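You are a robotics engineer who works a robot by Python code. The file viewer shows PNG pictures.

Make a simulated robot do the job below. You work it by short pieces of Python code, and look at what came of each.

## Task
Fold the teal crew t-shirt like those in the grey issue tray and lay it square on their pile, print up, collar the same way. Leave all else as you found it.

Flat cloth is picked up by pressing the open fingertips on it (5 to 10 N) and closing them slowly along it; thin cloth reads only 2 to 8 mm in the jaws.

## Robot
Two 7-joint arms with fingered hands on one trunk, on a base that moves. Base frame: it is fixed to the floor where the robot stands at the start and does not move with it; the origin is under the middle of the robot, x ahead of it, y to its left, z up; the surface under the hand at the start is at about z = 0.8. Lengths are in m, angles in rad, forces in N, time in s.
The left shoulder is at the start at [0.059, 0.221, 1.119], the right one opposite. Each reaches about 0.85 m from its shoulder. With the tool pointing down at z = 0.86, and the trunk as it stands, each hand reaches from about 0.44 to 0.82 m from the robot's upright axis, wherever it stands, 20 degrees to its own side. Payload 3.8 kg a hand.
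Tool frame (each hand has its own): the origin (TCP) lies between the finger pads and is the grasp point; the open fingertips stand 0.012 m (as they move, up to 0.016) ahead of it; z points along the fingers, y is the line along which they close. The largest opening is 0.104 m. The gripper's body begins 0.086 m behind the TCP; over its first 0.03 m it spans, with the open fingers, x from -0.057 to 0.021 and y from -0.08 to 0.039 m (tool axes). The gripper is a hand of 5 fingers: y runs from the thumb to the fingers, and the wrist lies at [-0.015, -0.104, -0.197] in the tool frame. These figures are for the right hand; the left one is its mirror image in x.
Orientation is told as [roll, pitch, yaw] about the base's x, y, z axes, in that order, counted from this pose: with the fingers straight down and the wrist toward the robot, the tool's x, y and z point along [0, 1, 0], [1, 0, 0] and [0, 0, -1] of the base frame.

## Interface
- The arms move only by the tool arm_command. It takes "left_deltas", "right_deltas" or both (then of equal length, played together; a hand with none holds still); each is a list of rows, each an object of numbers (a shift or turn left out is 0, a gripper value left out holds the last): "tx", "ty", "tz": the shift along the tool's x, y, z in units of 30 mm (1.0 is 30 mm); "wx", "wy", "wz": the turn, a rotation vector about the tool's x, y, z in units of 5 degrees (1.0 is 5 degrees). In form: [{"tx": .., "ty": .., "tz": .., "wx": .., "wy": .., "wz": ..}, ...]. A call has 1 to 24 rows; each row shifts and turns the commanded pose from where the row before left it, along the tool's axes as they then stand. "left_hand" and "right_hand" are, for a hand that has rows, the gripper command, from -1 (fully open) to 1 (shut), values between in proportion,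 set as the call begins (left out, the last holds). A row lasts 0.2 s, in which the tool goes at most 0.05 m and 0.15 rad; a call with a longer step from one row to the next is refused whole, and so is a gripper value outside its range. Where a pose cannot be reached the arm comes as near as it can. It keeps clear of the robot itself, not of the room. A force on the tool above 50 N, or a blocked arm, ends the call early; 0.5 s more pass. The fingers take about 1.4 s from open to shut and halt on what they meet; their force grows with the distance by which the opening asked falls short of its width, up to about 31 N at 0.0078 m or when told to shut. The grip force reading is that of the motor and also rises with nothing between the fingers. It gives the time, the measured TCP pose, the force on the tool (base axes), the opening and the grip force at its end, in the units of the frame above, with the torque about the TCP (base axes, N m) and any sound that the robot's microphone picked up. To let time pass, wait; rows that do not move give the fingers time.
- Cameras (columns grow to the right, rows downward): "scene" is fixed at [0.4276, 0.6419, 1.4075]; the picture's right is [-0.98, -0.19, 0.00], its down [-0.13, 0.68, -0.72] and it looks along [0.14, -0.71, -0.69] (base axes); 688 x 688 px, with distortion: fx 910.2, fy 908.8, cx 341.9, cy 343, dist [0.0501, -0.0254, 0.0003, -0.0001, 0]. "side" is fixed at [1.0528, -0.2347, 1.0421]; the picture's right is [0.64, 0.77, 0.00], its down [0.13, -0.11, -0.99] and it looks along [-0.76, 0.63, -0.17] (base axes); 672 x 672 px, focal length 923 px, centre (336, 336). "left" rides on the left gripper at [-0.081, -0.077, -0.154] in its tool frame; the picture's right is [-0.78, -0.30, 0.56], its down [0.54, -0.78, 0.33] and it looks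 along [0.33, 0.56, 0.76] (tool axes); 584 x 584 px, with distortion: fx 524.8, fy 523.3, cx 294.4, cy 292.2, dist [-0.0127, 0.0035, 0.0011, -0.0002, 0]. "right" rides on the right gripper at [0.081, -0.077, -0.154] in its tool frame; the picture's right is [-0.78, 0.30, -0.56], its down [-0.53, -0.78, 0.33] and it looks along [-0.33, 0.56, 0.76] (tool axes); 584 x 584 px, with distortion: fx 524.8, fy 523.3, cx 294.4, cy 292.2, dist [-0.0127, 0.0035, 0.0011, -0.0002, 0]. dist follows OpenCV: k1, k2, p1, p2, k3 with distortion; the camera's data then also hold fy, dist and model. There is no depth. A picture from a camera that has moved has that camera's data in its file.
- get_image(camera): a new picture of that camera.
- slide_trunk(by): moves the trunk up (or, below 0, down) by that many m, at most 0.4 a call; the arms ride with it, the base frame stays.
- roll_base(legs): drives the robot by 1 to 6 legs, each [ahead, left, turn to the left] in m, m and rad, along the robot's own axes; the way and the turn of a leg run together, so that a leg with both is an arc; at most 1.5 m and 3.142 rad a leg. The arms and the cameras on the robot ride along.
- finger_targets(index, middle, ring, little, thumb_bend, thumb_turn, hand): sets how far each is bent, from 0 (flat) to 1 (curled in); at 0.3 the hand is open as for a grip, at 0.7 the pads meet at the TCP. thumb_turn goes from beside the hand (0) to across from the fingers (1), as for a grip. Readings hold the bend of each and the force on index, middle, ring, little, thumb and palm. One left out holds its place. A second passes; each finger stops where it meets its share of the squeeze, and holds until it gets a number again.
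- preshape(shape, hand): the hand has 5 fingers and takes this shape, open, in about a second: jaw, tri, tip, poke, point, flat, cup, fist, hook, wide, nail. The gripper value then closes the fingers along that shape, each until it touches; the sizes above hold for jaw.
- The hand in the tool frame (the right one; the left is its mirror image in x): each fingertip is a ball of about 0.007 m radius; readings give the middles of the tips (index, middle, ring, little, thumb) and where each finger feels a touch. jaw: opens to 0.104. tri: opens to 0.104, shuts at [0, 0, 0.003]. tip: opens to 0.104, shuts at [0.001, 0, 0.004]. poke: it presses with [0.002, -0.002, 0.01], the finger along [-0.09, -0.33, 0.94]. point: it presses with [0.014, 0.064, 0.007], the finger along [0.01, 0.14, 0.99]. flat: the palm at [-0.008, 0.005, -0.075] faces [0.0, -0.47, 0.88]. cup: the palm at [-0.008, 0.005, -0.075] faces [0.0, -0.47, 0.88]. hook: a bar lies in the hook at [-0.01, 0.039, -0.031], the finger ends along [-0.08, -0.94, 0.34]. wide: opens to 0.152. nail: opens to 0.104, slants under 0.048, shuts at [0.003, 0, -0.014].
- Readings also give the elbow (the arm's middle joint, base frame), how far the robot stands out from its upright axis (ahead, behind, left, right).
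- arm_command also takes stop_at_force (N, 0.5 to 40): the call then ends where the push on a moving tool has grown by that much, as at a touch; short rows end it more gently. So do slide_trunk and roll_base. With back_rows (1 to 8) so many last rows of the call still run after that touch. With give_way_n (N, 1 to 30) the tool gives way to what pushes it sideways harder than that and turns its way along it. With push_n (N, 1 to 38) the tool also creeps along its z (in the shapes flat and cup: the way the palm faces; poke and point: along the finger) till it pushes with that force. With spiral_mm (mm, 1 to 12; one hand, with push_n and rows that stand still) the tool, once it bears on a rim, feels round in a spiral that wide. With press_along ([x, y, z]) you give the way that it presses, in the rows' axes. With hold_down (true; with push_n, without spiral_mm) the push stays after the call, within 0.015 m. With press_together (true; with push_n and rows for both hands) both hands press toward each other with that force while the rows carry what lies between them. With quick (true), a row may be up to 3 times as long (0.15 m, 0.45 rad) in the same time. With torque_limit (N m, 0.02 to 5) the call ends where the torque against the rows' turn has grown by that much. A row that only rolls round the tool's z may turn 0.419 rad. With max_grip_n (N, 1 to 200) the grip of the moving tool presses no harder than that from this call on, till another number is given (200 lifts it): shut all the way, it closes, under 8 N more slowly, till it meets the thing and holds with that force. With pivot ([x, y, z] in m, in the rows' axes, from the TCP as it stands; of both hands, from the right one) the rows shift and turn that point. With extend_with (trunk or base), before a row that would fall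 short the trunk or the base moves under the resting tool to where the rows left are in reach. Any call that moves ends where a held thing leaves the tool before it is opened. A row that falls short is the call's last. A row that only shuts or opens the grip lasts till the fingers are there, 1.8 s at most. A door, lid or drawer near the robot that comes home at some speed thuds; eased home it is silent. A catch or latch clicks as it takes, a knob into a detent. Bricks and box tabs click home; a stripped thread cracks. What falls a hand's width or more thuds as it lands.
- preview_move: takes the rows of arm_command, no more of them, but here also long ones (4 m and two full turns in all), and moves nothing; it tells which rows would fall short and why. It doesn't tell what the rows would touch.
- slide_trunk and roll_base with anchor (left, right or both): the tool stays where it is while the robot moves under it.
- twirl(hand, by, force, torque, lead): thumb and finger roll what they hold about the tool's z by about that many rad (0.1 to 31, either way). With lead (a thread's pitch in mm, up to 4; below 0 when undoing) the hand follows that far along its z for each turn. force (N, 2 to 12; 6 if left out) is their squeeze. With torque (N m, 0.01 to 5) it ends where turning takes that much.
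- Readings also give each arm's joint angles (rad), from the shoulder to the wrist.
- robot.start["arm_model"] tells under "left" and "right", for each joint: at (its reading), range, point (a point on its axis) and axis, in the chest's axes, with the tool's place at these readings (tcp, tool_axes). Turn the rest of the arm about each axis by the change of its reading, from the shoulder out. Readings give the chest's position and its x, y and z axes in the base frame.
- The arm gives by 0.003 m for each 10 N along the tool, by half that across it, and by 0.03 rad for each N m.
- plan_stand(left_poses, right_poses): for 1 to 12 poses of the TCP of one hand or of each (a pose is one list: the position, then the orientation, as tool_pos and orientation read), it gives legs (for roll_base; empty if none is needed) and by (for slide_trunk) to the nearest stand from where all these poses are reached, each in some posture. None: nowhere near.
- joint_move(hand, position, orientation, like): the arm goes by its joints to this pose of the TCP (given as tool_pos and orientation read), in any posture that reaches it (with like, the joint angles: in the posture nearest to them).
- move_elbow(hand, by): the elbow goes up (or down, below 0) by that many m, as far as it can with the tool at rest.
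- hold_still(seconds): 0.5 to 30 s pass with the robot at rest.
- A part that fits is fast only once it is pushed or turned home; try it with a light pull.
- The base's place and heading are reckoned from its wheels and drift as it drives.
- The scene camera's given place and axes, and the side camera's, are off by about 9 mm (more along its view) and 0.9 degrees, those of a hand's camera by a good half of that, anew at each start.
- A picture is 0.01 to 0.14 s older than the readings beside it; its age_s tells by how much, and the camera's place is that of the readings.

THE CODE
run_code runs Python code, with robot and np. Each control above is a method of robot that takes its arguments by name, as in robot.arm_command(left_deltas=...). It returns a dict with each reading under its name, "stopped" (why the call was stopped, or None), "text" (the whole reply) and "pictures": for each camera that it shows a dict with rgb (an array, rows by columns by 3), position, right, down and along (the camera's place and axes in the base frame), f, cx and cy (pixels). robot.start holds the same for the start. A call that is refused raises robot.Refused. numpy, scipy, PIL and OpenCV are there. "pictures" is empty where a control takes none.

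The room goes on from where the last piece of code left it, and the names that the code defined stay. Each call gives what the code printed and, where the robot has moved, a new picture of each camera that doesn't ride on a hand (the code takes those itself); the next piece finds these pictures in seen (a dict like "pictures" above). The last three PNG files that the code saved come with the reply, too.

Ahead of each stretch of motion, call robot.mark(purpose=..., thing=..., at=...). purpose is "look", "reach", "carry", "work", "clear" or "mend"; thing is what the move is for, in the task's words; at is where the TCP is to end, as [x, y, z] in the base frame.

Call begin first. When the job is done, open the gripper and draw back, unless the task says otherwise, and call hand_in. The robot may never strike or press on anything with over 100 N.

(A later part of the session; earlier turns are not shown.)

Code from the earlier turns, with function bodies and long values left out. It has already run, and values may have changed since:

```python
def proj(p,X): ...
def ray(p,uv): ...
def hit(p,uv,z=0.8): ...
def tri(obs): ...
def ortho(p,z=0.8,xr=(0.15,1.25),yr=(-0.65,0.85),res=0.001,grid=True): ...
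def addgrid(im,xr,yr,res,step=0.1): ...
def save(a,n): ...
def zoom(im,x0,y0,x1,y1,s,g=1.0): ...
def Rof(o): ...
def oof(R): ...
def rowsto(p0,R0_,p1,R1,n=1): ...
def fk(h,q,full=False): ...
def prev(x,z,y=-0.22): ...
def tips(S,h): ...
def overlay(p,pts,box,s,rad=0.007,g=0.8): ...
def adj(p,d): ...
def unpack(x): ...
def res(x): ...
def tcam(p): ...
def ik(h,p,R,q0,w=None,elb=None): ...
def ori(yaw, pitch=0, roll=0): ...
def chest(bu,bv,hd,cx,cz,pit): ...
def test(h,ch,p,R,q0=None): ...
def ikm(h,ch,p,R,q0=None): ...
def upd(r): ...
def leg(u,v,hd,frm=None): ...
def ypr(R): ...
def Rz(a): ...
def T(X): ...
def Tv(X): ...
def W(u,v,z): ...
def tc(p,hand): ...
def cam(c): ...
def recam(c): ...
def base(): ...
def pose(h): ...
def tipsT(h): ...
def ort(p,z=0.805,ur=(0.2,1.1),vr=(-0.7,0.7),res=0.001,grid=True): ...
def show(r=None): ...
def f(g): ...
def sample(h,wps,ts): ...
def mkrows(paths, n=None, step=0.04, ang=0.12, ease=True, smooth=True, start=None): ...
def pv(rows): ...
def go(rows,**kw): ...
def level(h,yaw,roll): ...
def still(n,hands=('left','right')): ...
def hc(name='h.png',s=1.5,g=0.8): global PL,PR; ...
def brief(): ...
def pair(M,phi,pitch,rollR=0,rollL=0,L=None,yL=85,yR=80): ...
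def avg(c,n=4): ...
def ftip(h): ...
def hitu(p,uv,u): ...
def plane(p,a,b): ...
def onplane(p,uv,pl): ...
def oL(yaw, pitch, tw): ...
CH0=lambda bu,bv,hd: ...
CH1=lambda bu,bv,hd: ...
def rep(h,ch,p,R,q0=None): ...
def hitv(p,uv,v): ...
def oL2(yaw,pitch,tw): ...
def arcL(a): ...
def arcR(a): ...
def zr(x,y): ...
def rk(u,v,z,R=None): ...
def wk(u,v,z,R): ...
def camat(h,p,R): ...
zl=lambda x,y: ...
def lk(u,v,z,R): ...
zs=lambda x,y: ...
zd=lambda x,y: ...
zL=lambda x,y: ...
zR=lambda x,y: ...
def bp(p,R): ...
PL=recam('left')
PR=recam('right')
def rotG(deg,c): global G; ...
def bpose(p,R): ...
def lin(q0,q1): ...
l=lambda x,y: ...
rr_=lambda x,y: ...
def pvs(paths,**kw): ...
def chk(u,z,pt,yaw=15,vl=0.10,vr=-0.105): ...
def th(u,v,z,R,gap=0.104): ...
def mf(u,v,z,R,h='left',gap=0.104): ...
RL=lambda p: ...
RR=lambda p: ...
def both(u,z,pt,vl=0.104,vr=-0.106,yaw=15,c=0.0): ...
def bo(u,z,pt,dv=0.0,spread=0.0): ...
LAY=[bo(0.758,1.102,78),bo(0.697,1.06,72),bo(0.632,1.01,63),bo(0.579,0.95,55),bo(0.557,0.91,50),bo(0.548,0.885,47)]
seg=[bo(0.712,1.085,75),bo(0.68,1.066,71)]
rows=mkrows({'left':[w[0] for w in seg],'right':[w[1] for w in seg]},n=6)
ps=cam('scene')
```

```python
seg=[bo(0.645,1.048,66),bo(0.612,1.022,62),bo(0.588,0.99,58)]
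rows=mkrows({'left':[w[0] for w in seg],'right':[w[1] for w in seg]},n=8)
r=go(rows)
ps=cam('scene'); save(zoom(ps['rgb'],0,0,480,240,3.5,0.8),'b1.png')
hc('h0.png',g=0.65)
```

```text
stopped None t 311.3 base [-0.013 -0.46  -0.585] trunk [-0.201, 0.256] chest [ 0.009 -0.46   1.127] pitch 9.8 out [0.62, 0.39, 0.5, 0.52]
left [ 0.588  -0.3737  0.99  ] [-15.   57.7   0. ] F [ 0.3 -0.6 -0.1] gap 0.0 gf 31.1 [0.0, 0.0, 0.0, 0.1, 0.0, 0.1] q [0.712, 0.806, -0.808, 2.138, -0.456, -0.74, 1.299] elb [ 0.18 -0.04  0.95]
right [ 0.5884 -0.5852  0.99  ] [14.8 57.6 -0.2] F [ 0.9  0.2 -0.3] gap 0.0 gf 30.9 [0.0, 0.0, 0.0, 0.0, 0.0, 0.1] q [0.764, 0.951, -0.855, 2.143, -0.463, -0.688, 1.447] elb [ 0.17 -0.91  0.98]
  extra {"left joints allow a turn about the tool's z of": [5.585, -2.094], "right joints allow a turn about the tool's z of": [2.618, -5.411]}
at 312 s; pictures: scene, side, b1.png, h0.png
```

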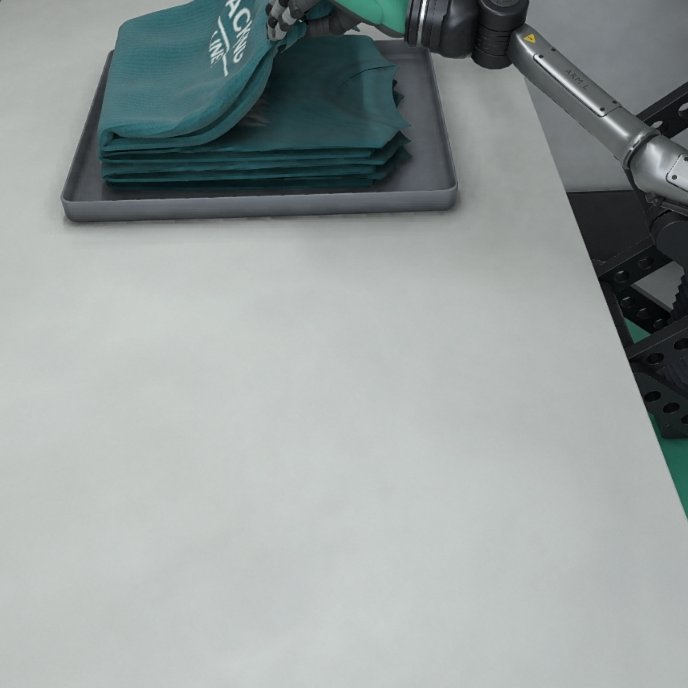

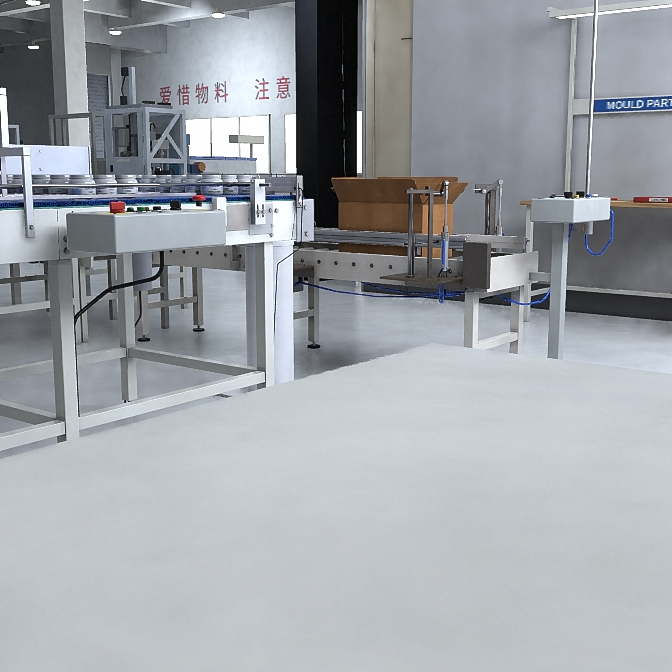

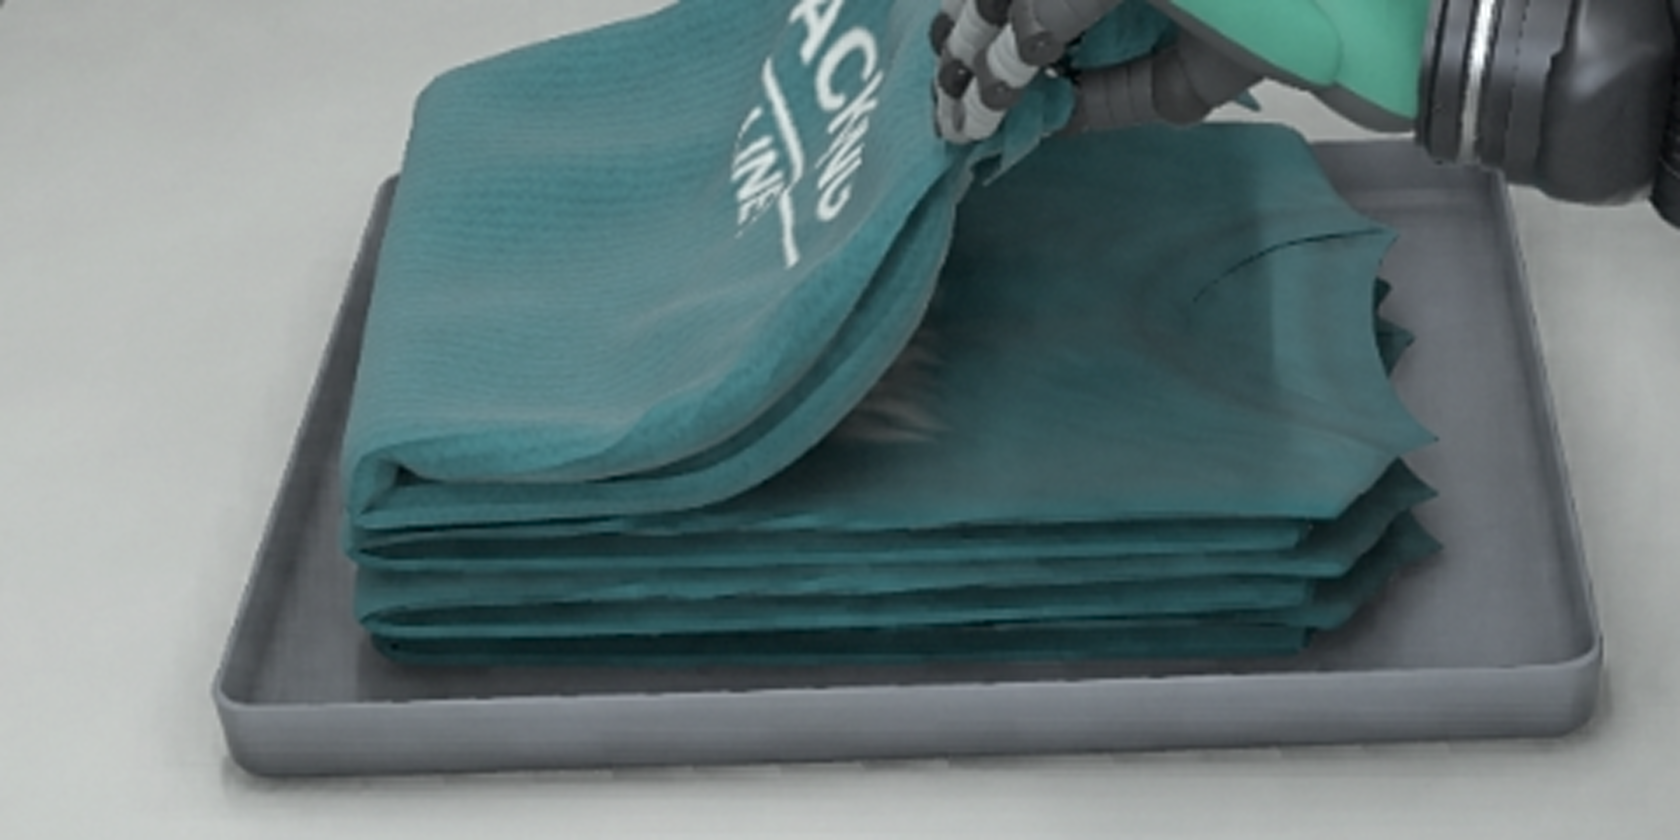

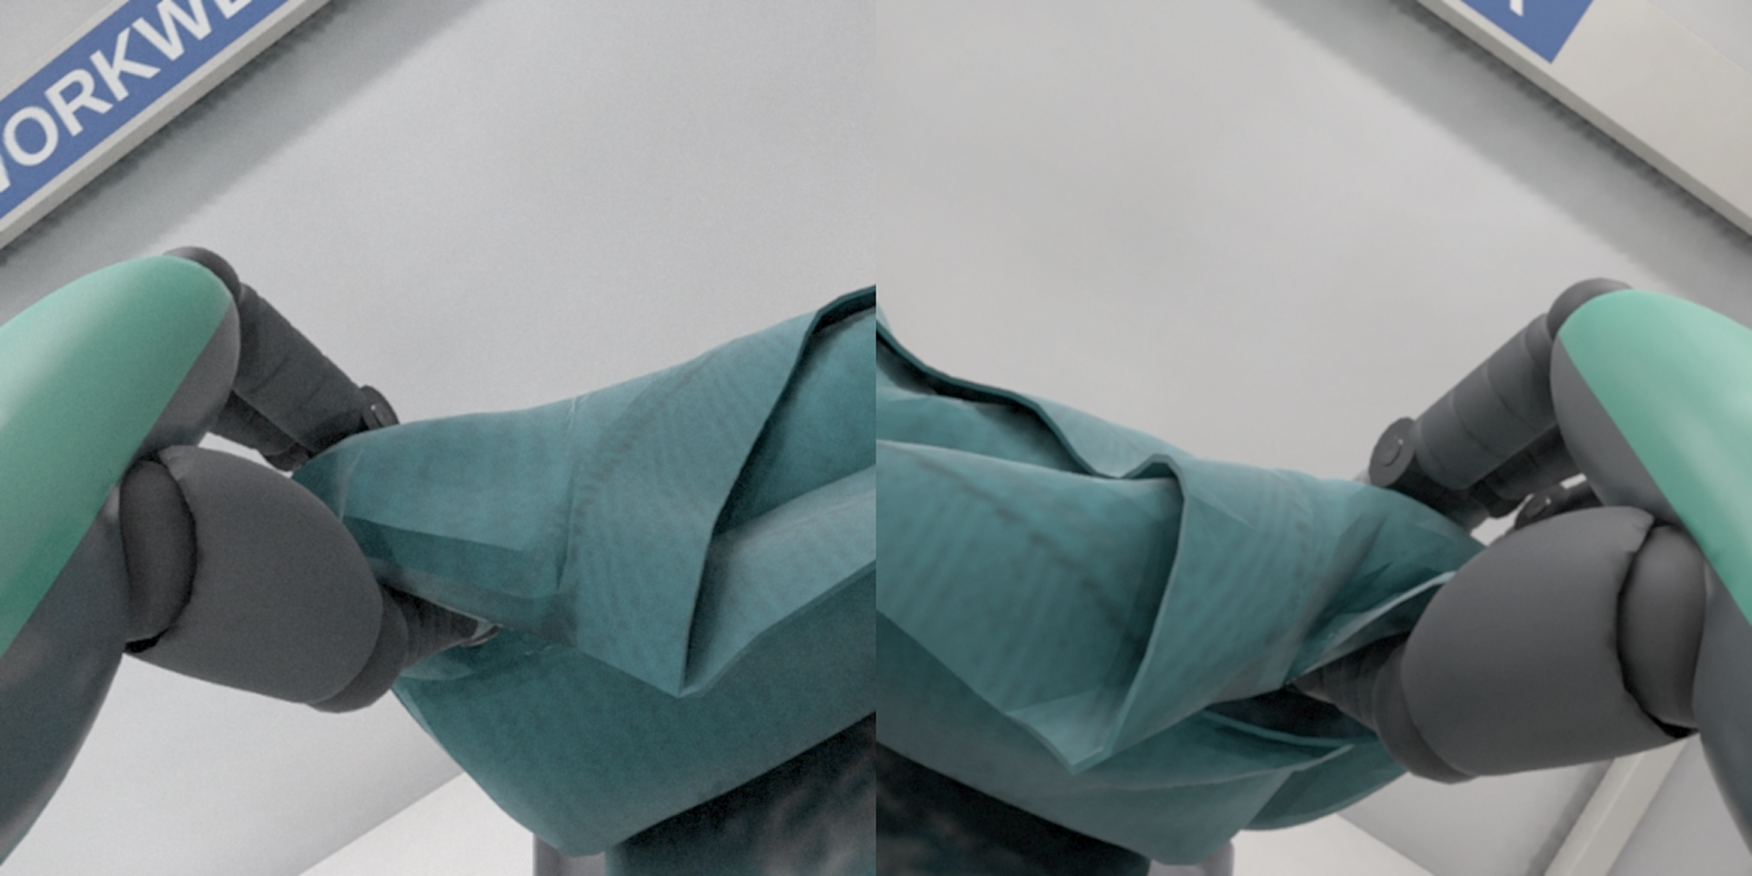

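```python
save(overlay(ps,tipsT('left'),(220,0,380,90),8),'b1.png')
for nm,uv,z in [('fold left far',(98,140),0.872),('left low edge',(150,150),0.86),('left low edge2',(200,146),0.862),('fold right far',(118,30),0.874),('right top sil',(130,20),0.885)]:
    print(nm,np.round(hit(ps,uv,z),3))
for nm,uv,z in [('pile far-left',(98,157),0.85),('pile left',(150,153),0.856),('pile far-right',(129,50),0.85)]:
    print(nm,np.round(hit(ps,uv,z),3))
save(zoom(PL['rgb'],240,380,584,584,4,0.6),'b2.png');save(zoom(PR['rgb'],0,380,380,584,4,0.6),'b3.png')
print('L cam: packet left edge',np.round(hit(PL,(565/1.5,855/1.5),0.861),3),'pile left edge',np.round(hit(PL,(607/1.5,865/1.5),0.856),3))
print('R cam: packet right edge',np.round(hit(PR,((1195-876)/1.5,864/1.5),0.861),3),'pile right edge',np.round(hit(PR,((1148-876)/1.5,868/1.5),0.856),3))
```

```text
fold left far [ 0.799 -0.356  0.872]
left low edge [ 0.744 -0.353  0.86 ]
left low edge2 [ 0.688 -0.355  0.862]
fold right far [ 0.812 -0.622  0.874]
right top sil [ 0.795 -0.627  0.885]
pile far-left [ 0.803 -0.357  0.85 ]
pile left [ 0.744 -0.353  0.856]
pile far-right [ 0.801 -0.615  0.85 ]
L cam: packet left edge [ 0.708 -0.333  0.861] pile left edge [ 0.696 -0.347  0.856]
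R cam: packet right edge [ 0.711 -0.622  0.861] pile right edge [ 0.7   -0.605  0.856]
at 312 s; pictures: b1.png, b2.png, b3.png
```

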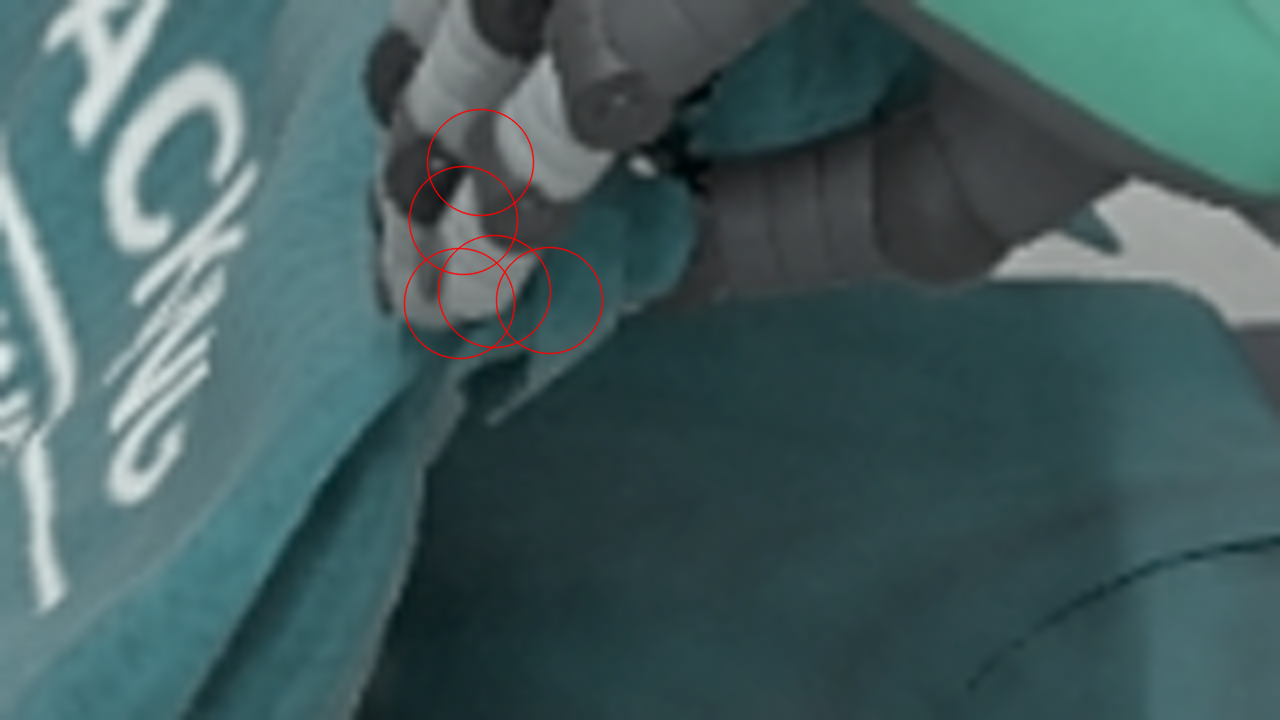

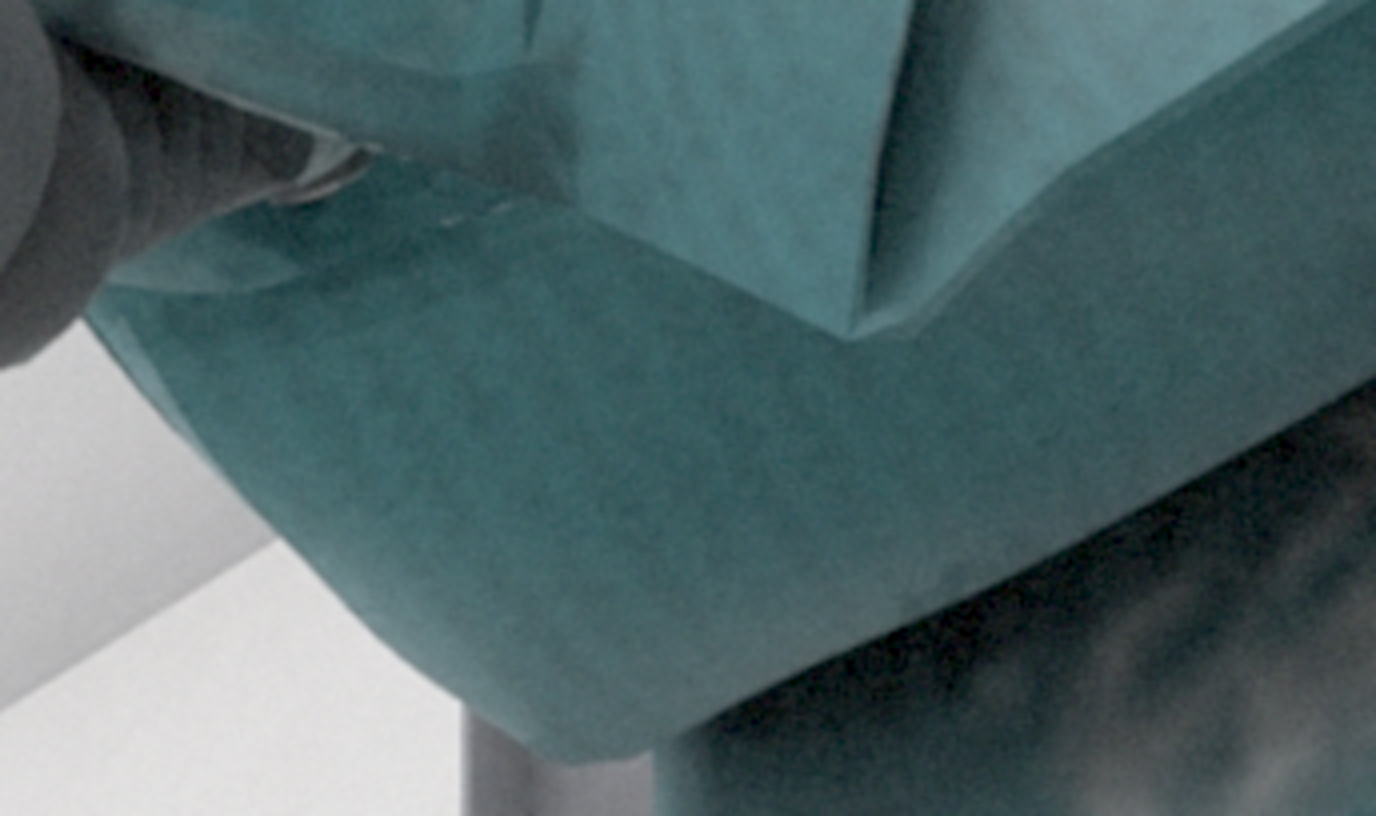

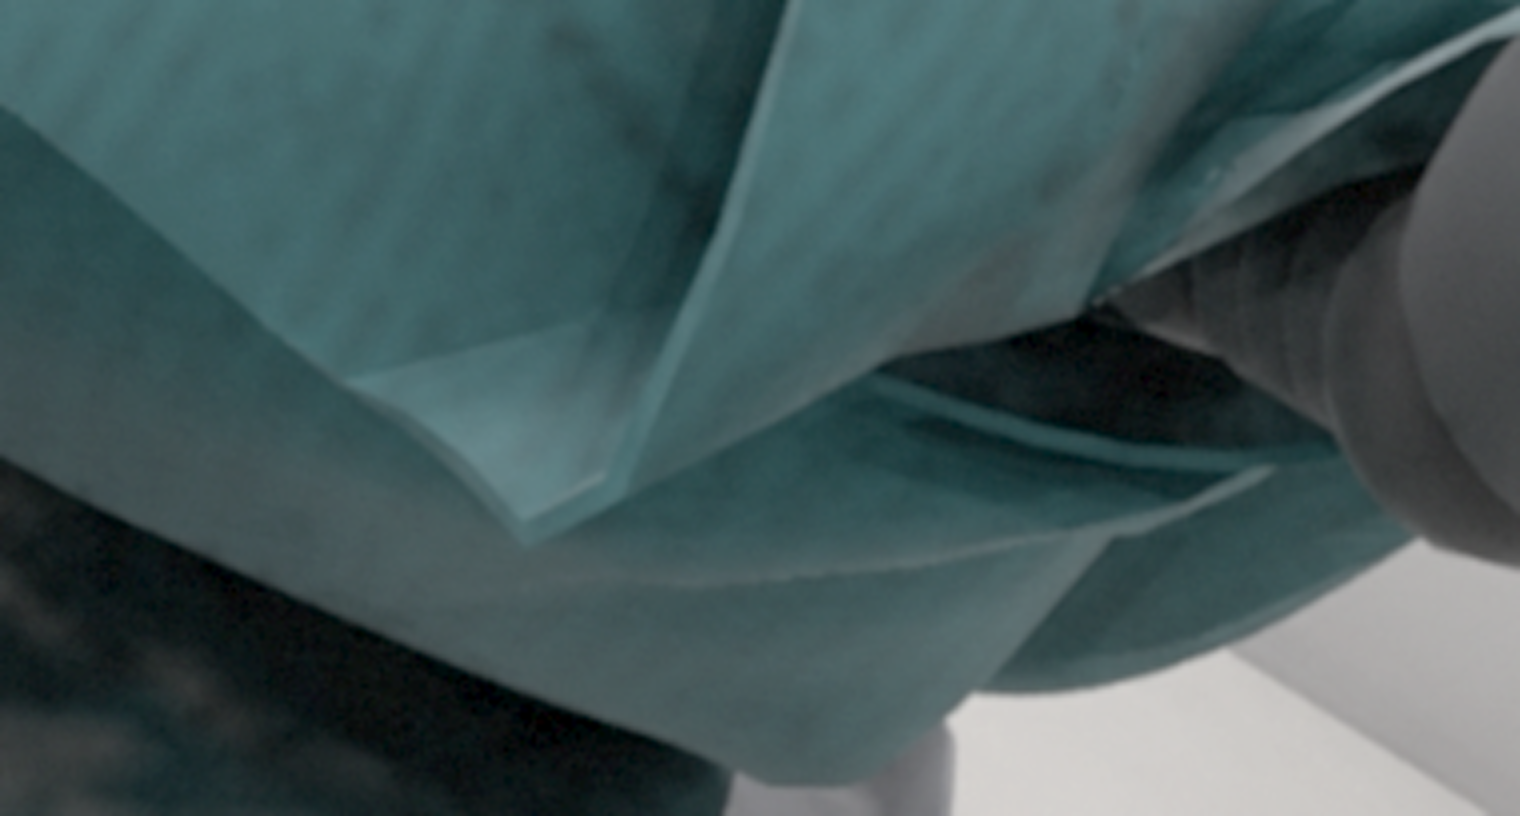

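```python
X,e=tri([(PL,(682/1.5,694/1.5)),(ps,(359.4+8,31.2+3))]); print(X,e)
p,R=pose('left'); print('tool',R.T@(X-p))
for d in (0.08,0.09,0.10,0.11,0.12):
    c=np.array(PR['position']); rr=ray(PR,((1073-876)/1.5,771/1.5))
    rr=rr[1] if isinstance(rr,tuple) else rr
    X=c+d*rr/np.linalg.norm(rr); p,R=pose('right'); print(d,np.round(X,3),np.round(R.T@(X-p),3))
```

```text
[ 0.50119578 -0.40405451  0.96488309] [array([ 1.9, 11.1]), array([-0.6, -1.8])]
tool [-0.05177508 -0.0618388  -0.05080709]
0.08 [ 0.475 -0.552  0.974] [ 0.062 -0.068 -0.076]
0.09 [ 0.484 -0.552  0.97 ] [ 0.059 -0.067 -0.067]
0.1 [ 0.493 -0.553  0.966] [ 0.056 -0.066 -0.057]
0.11 [ 0.502 -0.553  0.961] [ 0.053 -0.064 -0.048]
0.12 [ 0.511 -0.553  0.957] [ 0.051 -0.063 -0.038]
at 312 s; pictures: none, as the robot has not moved
```

```python
seg=[bo(0.567,0.945,52,spread=0.001),bo(0.552,0.912,48,spread=0.002),bo(0.547,0.892,46,spread=0.003)]
rows=mkrows({'left':[w[0] for w in seg],'right':[w[1] for w in seg]},n=8)
x=pv(rows)
r=go(rows)
ps=cam('scene'); save(zoom(ps['rgb'],40,0,520,240,3.5,0.8),'b1.png')
hc('h0.png',g=0.65)
```

```text
8 rows: ['every row is in reach']
stopped None t 313.9 base [-0.013 -0.46  -0.585] trunk [-0.201, 0.256] chest [ 0.008 -0.46   1.127] pitch 9.8 out [0.58, 0.39, 0.5, 0.53]
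left [ 0.5468 -0.3718  0.8931] [-15.2  46.3  -0.2] F [-0.3 -0.7  1.4] gap 0.0 gf 30.6 [0.0, 0.0, 0.0, 0.1, 0.0, 0.0] q [0.586, 0.86, -0.878, 2.171, -0.433, -0.789, 1.293] elb [ 0.15 -0.03  0.94]
right [ 0.548  -0.5891  0.8927] [15.2 46.2  0.4] F [0.9 0.7 2. ] gap 0.0 gf 31.2 [0.0, 0.0, 0.0, 0.1, 0.0, 0.0] q [0.651, 1.011, -0.934, 2.175, -0.438, -0.721, 1.438] elb [ 0.14 -0.92  0.97]
  extra {"left joints allow a turn about the tool's z of": [5.585, -2.269], "right joints allow a turn about the tool's z of": [2.443, -5.411]}
at 314 s; pictures: scene, side, b1.png, h0.png
```

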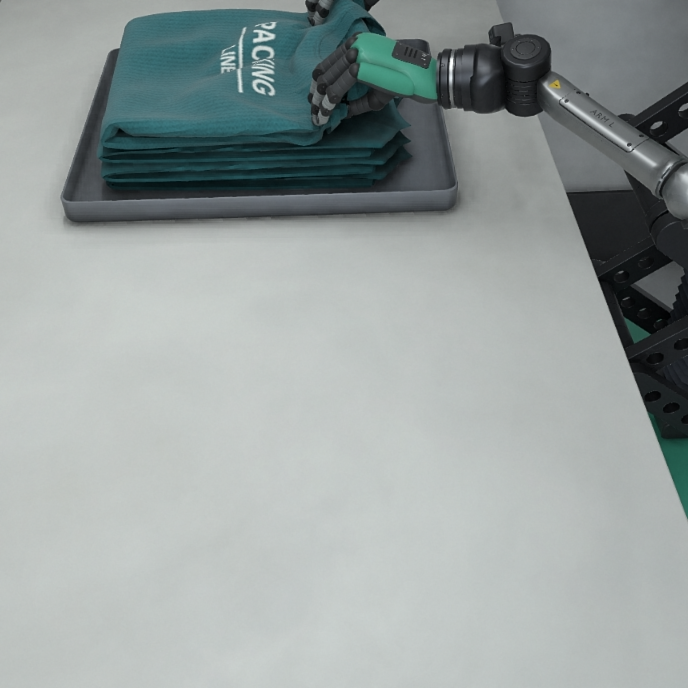

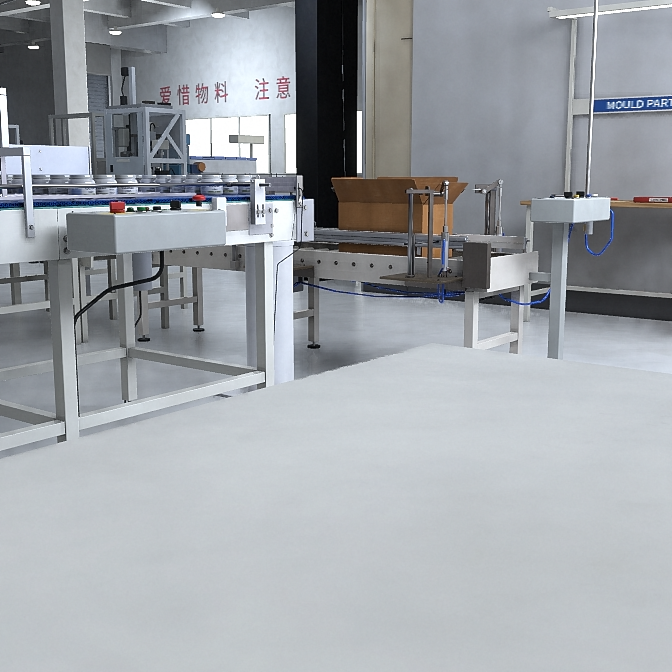

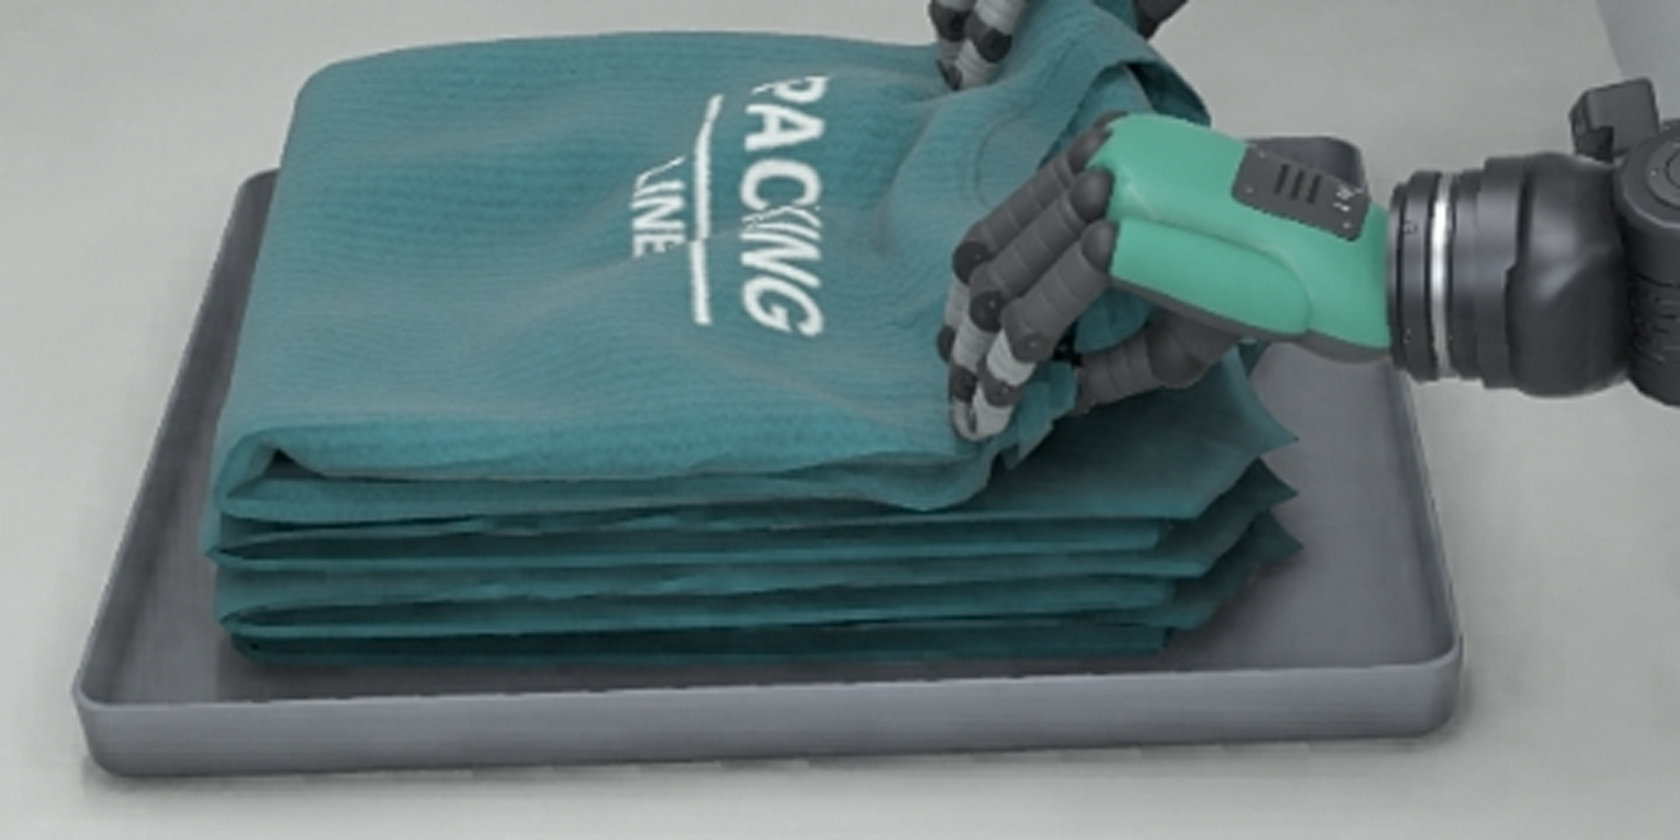

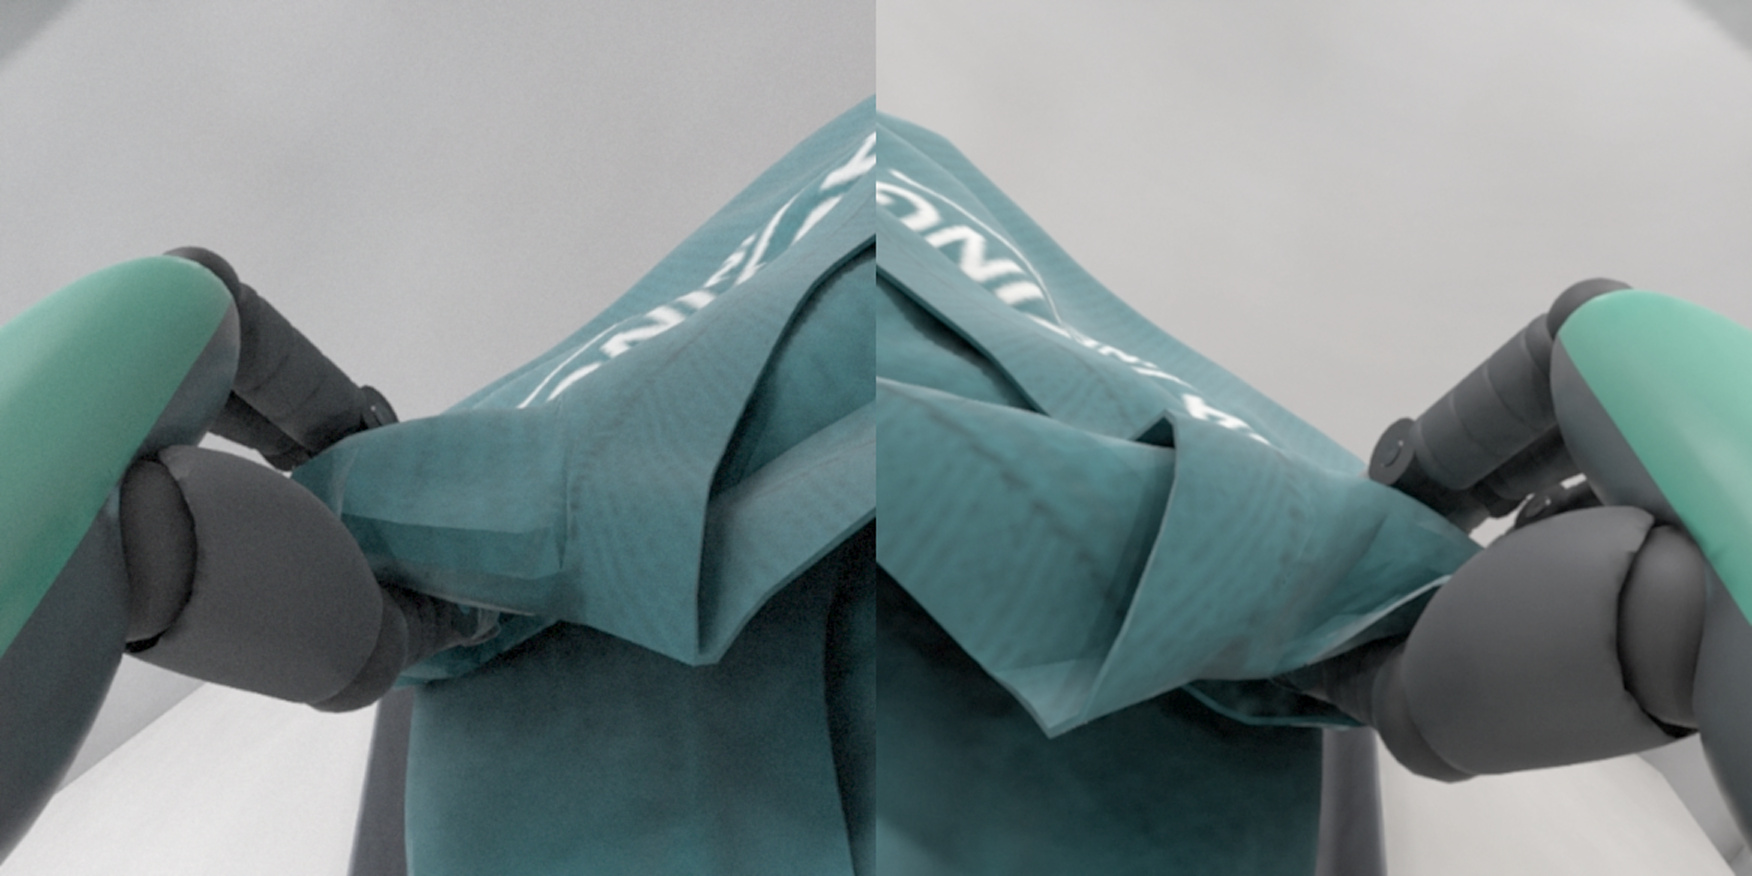

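```python
print(np.round(tipsT('left'),3))
# height of the pile's left edge from the left hand camera and the scene camera
for z in (0.85,0.858,0.866,0.874):
    print(z,'Lcam',np.round(hit(PL,(406/1.5,790/1.5),z),3),'scene',np.round(hit(ps,(365,148.5),z),3))
seg=[bo(0.546,0.905,46,spread=0.003),bo(0.538,0.914,46,spread=0.004),bo(0.49,0.917,46,spread=0.008),bo(0.43,0.92,46,spread=0.012)]
rows=mkrows({'left':[w[0] for w in seg],'right':[w[1] for w in seg]},n=12)
x=pv(rows)
for k in rows['left_deltas']: print({a:round(b,2) for a,b in k.items()})
```

```text
[[ 0.552 -0.38   0.893]
 [ 0.554 -0.363  0.893]
 [ 0.554 -0.345  0.892]
 [ 0.551 -0.329  0.903]
 [ 0.541 -0.371  0.88 ]]
0.85 Lcam [ 0.547 -0.33   0.85 ] scene [ 0.505 -0.359  0.85 ]
0.858 Lcam [ 0.531 -0.337  0.858] scene [ 0.506 -0.346  0.858]
0.866 Lcam [ 0.515 -0.344  0.866] scene [ 0.506 -0.334  0.866]
0.874 Lcam [ 0.499 -0.351  0.874] scene [ 0.507 -0.321  0.874]
12 rows: ['left hand would fall short: row 10, 11, 12 (row 10: joint 4 at its end (1 is at the shoulder); short by 0.006 m and 0.0 rad; the last pose is in reach with the trunk moved by 0.05 m; with extend_with the robot looks for a place from which the rows are in reach)', 'right hand would fall short: row 10, 11, 12 (row 10: joint 4 at its end (1 is at the shoulder); short by 0.008 m and 0.0 rad; the last pose is in reach with the trunk moved by 0.05 m; with extend_with the robot looks for a place from which the rows are in reach)']
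{'tx': 0.01, 'ty': 0.14, 'tz': -0.15, 'wx': 0.03, 'wy': -0.01, 'wz': -0.01}
{'tx': 0.0, 'ty': 0.18, 'tz': -0.34, 'wx': 0.03, 'wy': -0.01, 'wz': -0.01}
{'tx': -0.05, 'ty': -0.12, 'tz': -0.34, 'wx': 0.0, 'wy': 0.0, 'wz': 0.0}
{'tx': -0.07, 'ty': -0.24, 'tz': -0.29, 'wx': 0.0, 'wy': 0.0, 'wz': 0.0}
{'tx': -0.08, 'ty': -0.28, 'tz': -0.31, 'wx': 0.0, 'wy': 0.0, 'wz': 0.0}
{'tx': -0.08, 'ty': -0.28, 'tz': -0.31, 'wx': 0.0, 'wy': 0.0, 'wz': 0.0}
{'tx': -0.08, 'ty': -0.26, 'tz': -0.3, 'wx': 0.0, 'wy': 0.0, 'wz': 0.0}
{'tx': -0.08, 'ty': -0.26, 'tz': -0.3, 'wx': 0.0, 'wy': 0.0, 'wz': 0.0}
{'tx': -0.08, 'ty': -0.26, 'tz': -0.3, 'wx': 0.0, 'wy': 0.0, 'wz': 0.0}
{'tx': -0.08, 'ty': -0.26, 'tz': -0.3, 'wx': 0.0, 'wy': 0.0, 'wz': 0.0}
{'tx': -0.08, 'ty': -0.26, 'tz': -0.3, 'wx': 0.0, 'wy': 0.0, 'wz': 0.0}
{'tx': -0.04, 'ty': -0.13, 'tz': -0.15, 'wx': 0.0, 'wy': 0.0, 'wz': 0.0}
at 314 s; pictures: scene, side
```

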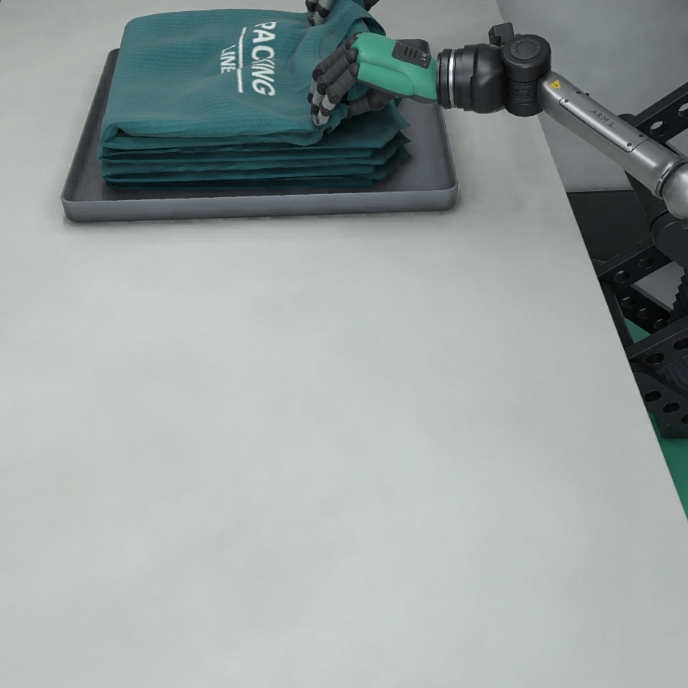

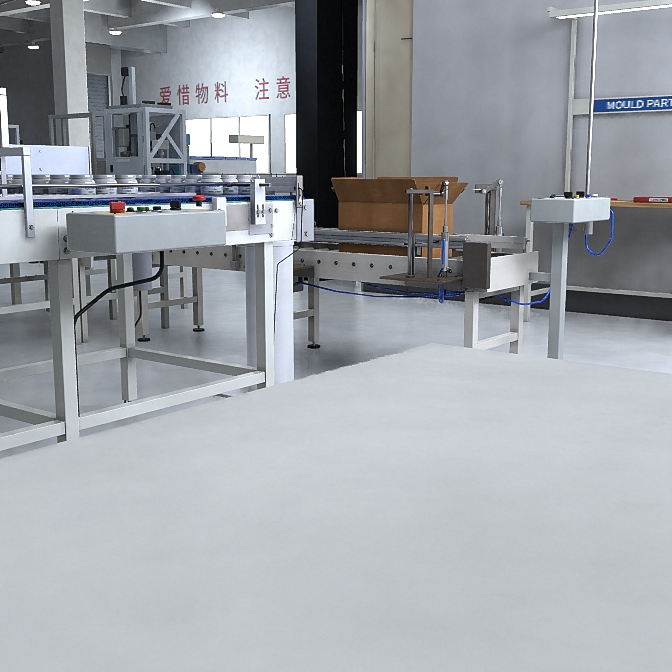

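```python
robot.mark(purpose='clear',thing='teal crew t-shirt on the pile',at=W(0.40,-0.366,0.917).tolist())
seg=[bo(0.548,0.904,46,spread=0.003),bo(0.547,0.913,46,spread=0.003),bo(0.535,0.915,46,spread=0.004),bo(0.50,0.916,46,spread=0.007)]
rows=mkrows({'left':[w[0] for w in seg],'right':[w[1] for w in seg]},n=9,ease=False)
x=pv(rows)
r=go(rows,left_hand=0.08,right_hand=0.08)
ps=cam('scene'); save(zoom(ps['rgb'],40,0,520,240,3.5,0.8),'b1.png')
hc('h0.png',g=0.65)
```

```text
9 rows: ['every row is in reach']
stopped None t 316.3 base [-0.013 -0.46  -0.585] trunk [-0.201, 0.256] chest [ 0.009 -0.46   1.127] pitch 9.8 out [0.55, 0.39, 0.52, 0.55]
left [ 0.5005 -0.3668  0.915 ] [-15.1  45.7  -0. ] F [ 0.5 -0.   0. ] gap 0.048 gf 0.0 [0.0, 0.0, 0.1, 0.0, 0.0, 0.1] q [0.534, 0.974, -0.867, 2.367, -0.412, -0.894, 1.304] elb [ 0.13 -0.01  0.96]
right [ 0.5013 -0.5927  0.9152] [15.2 46.   0.2] F [0.7 0.  0.2] gap 0.0483 gf 0.0 [0.0, 0.0, 0.0, 0.0, 0.0, 0.1] q [0.583, 1.141, -0.902, 2.372, -0.433, -0.812, 1.464] elb [ 0.12 -0.94  1.  ]
  extra {"left joints allow a turn about the tool's z of": [1.047, -2.094], "right joints allow a turn about the tool's z of": [2.094, -0.873]}
at 316 s; pictures: scene, side, b1.png, h0.png
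```

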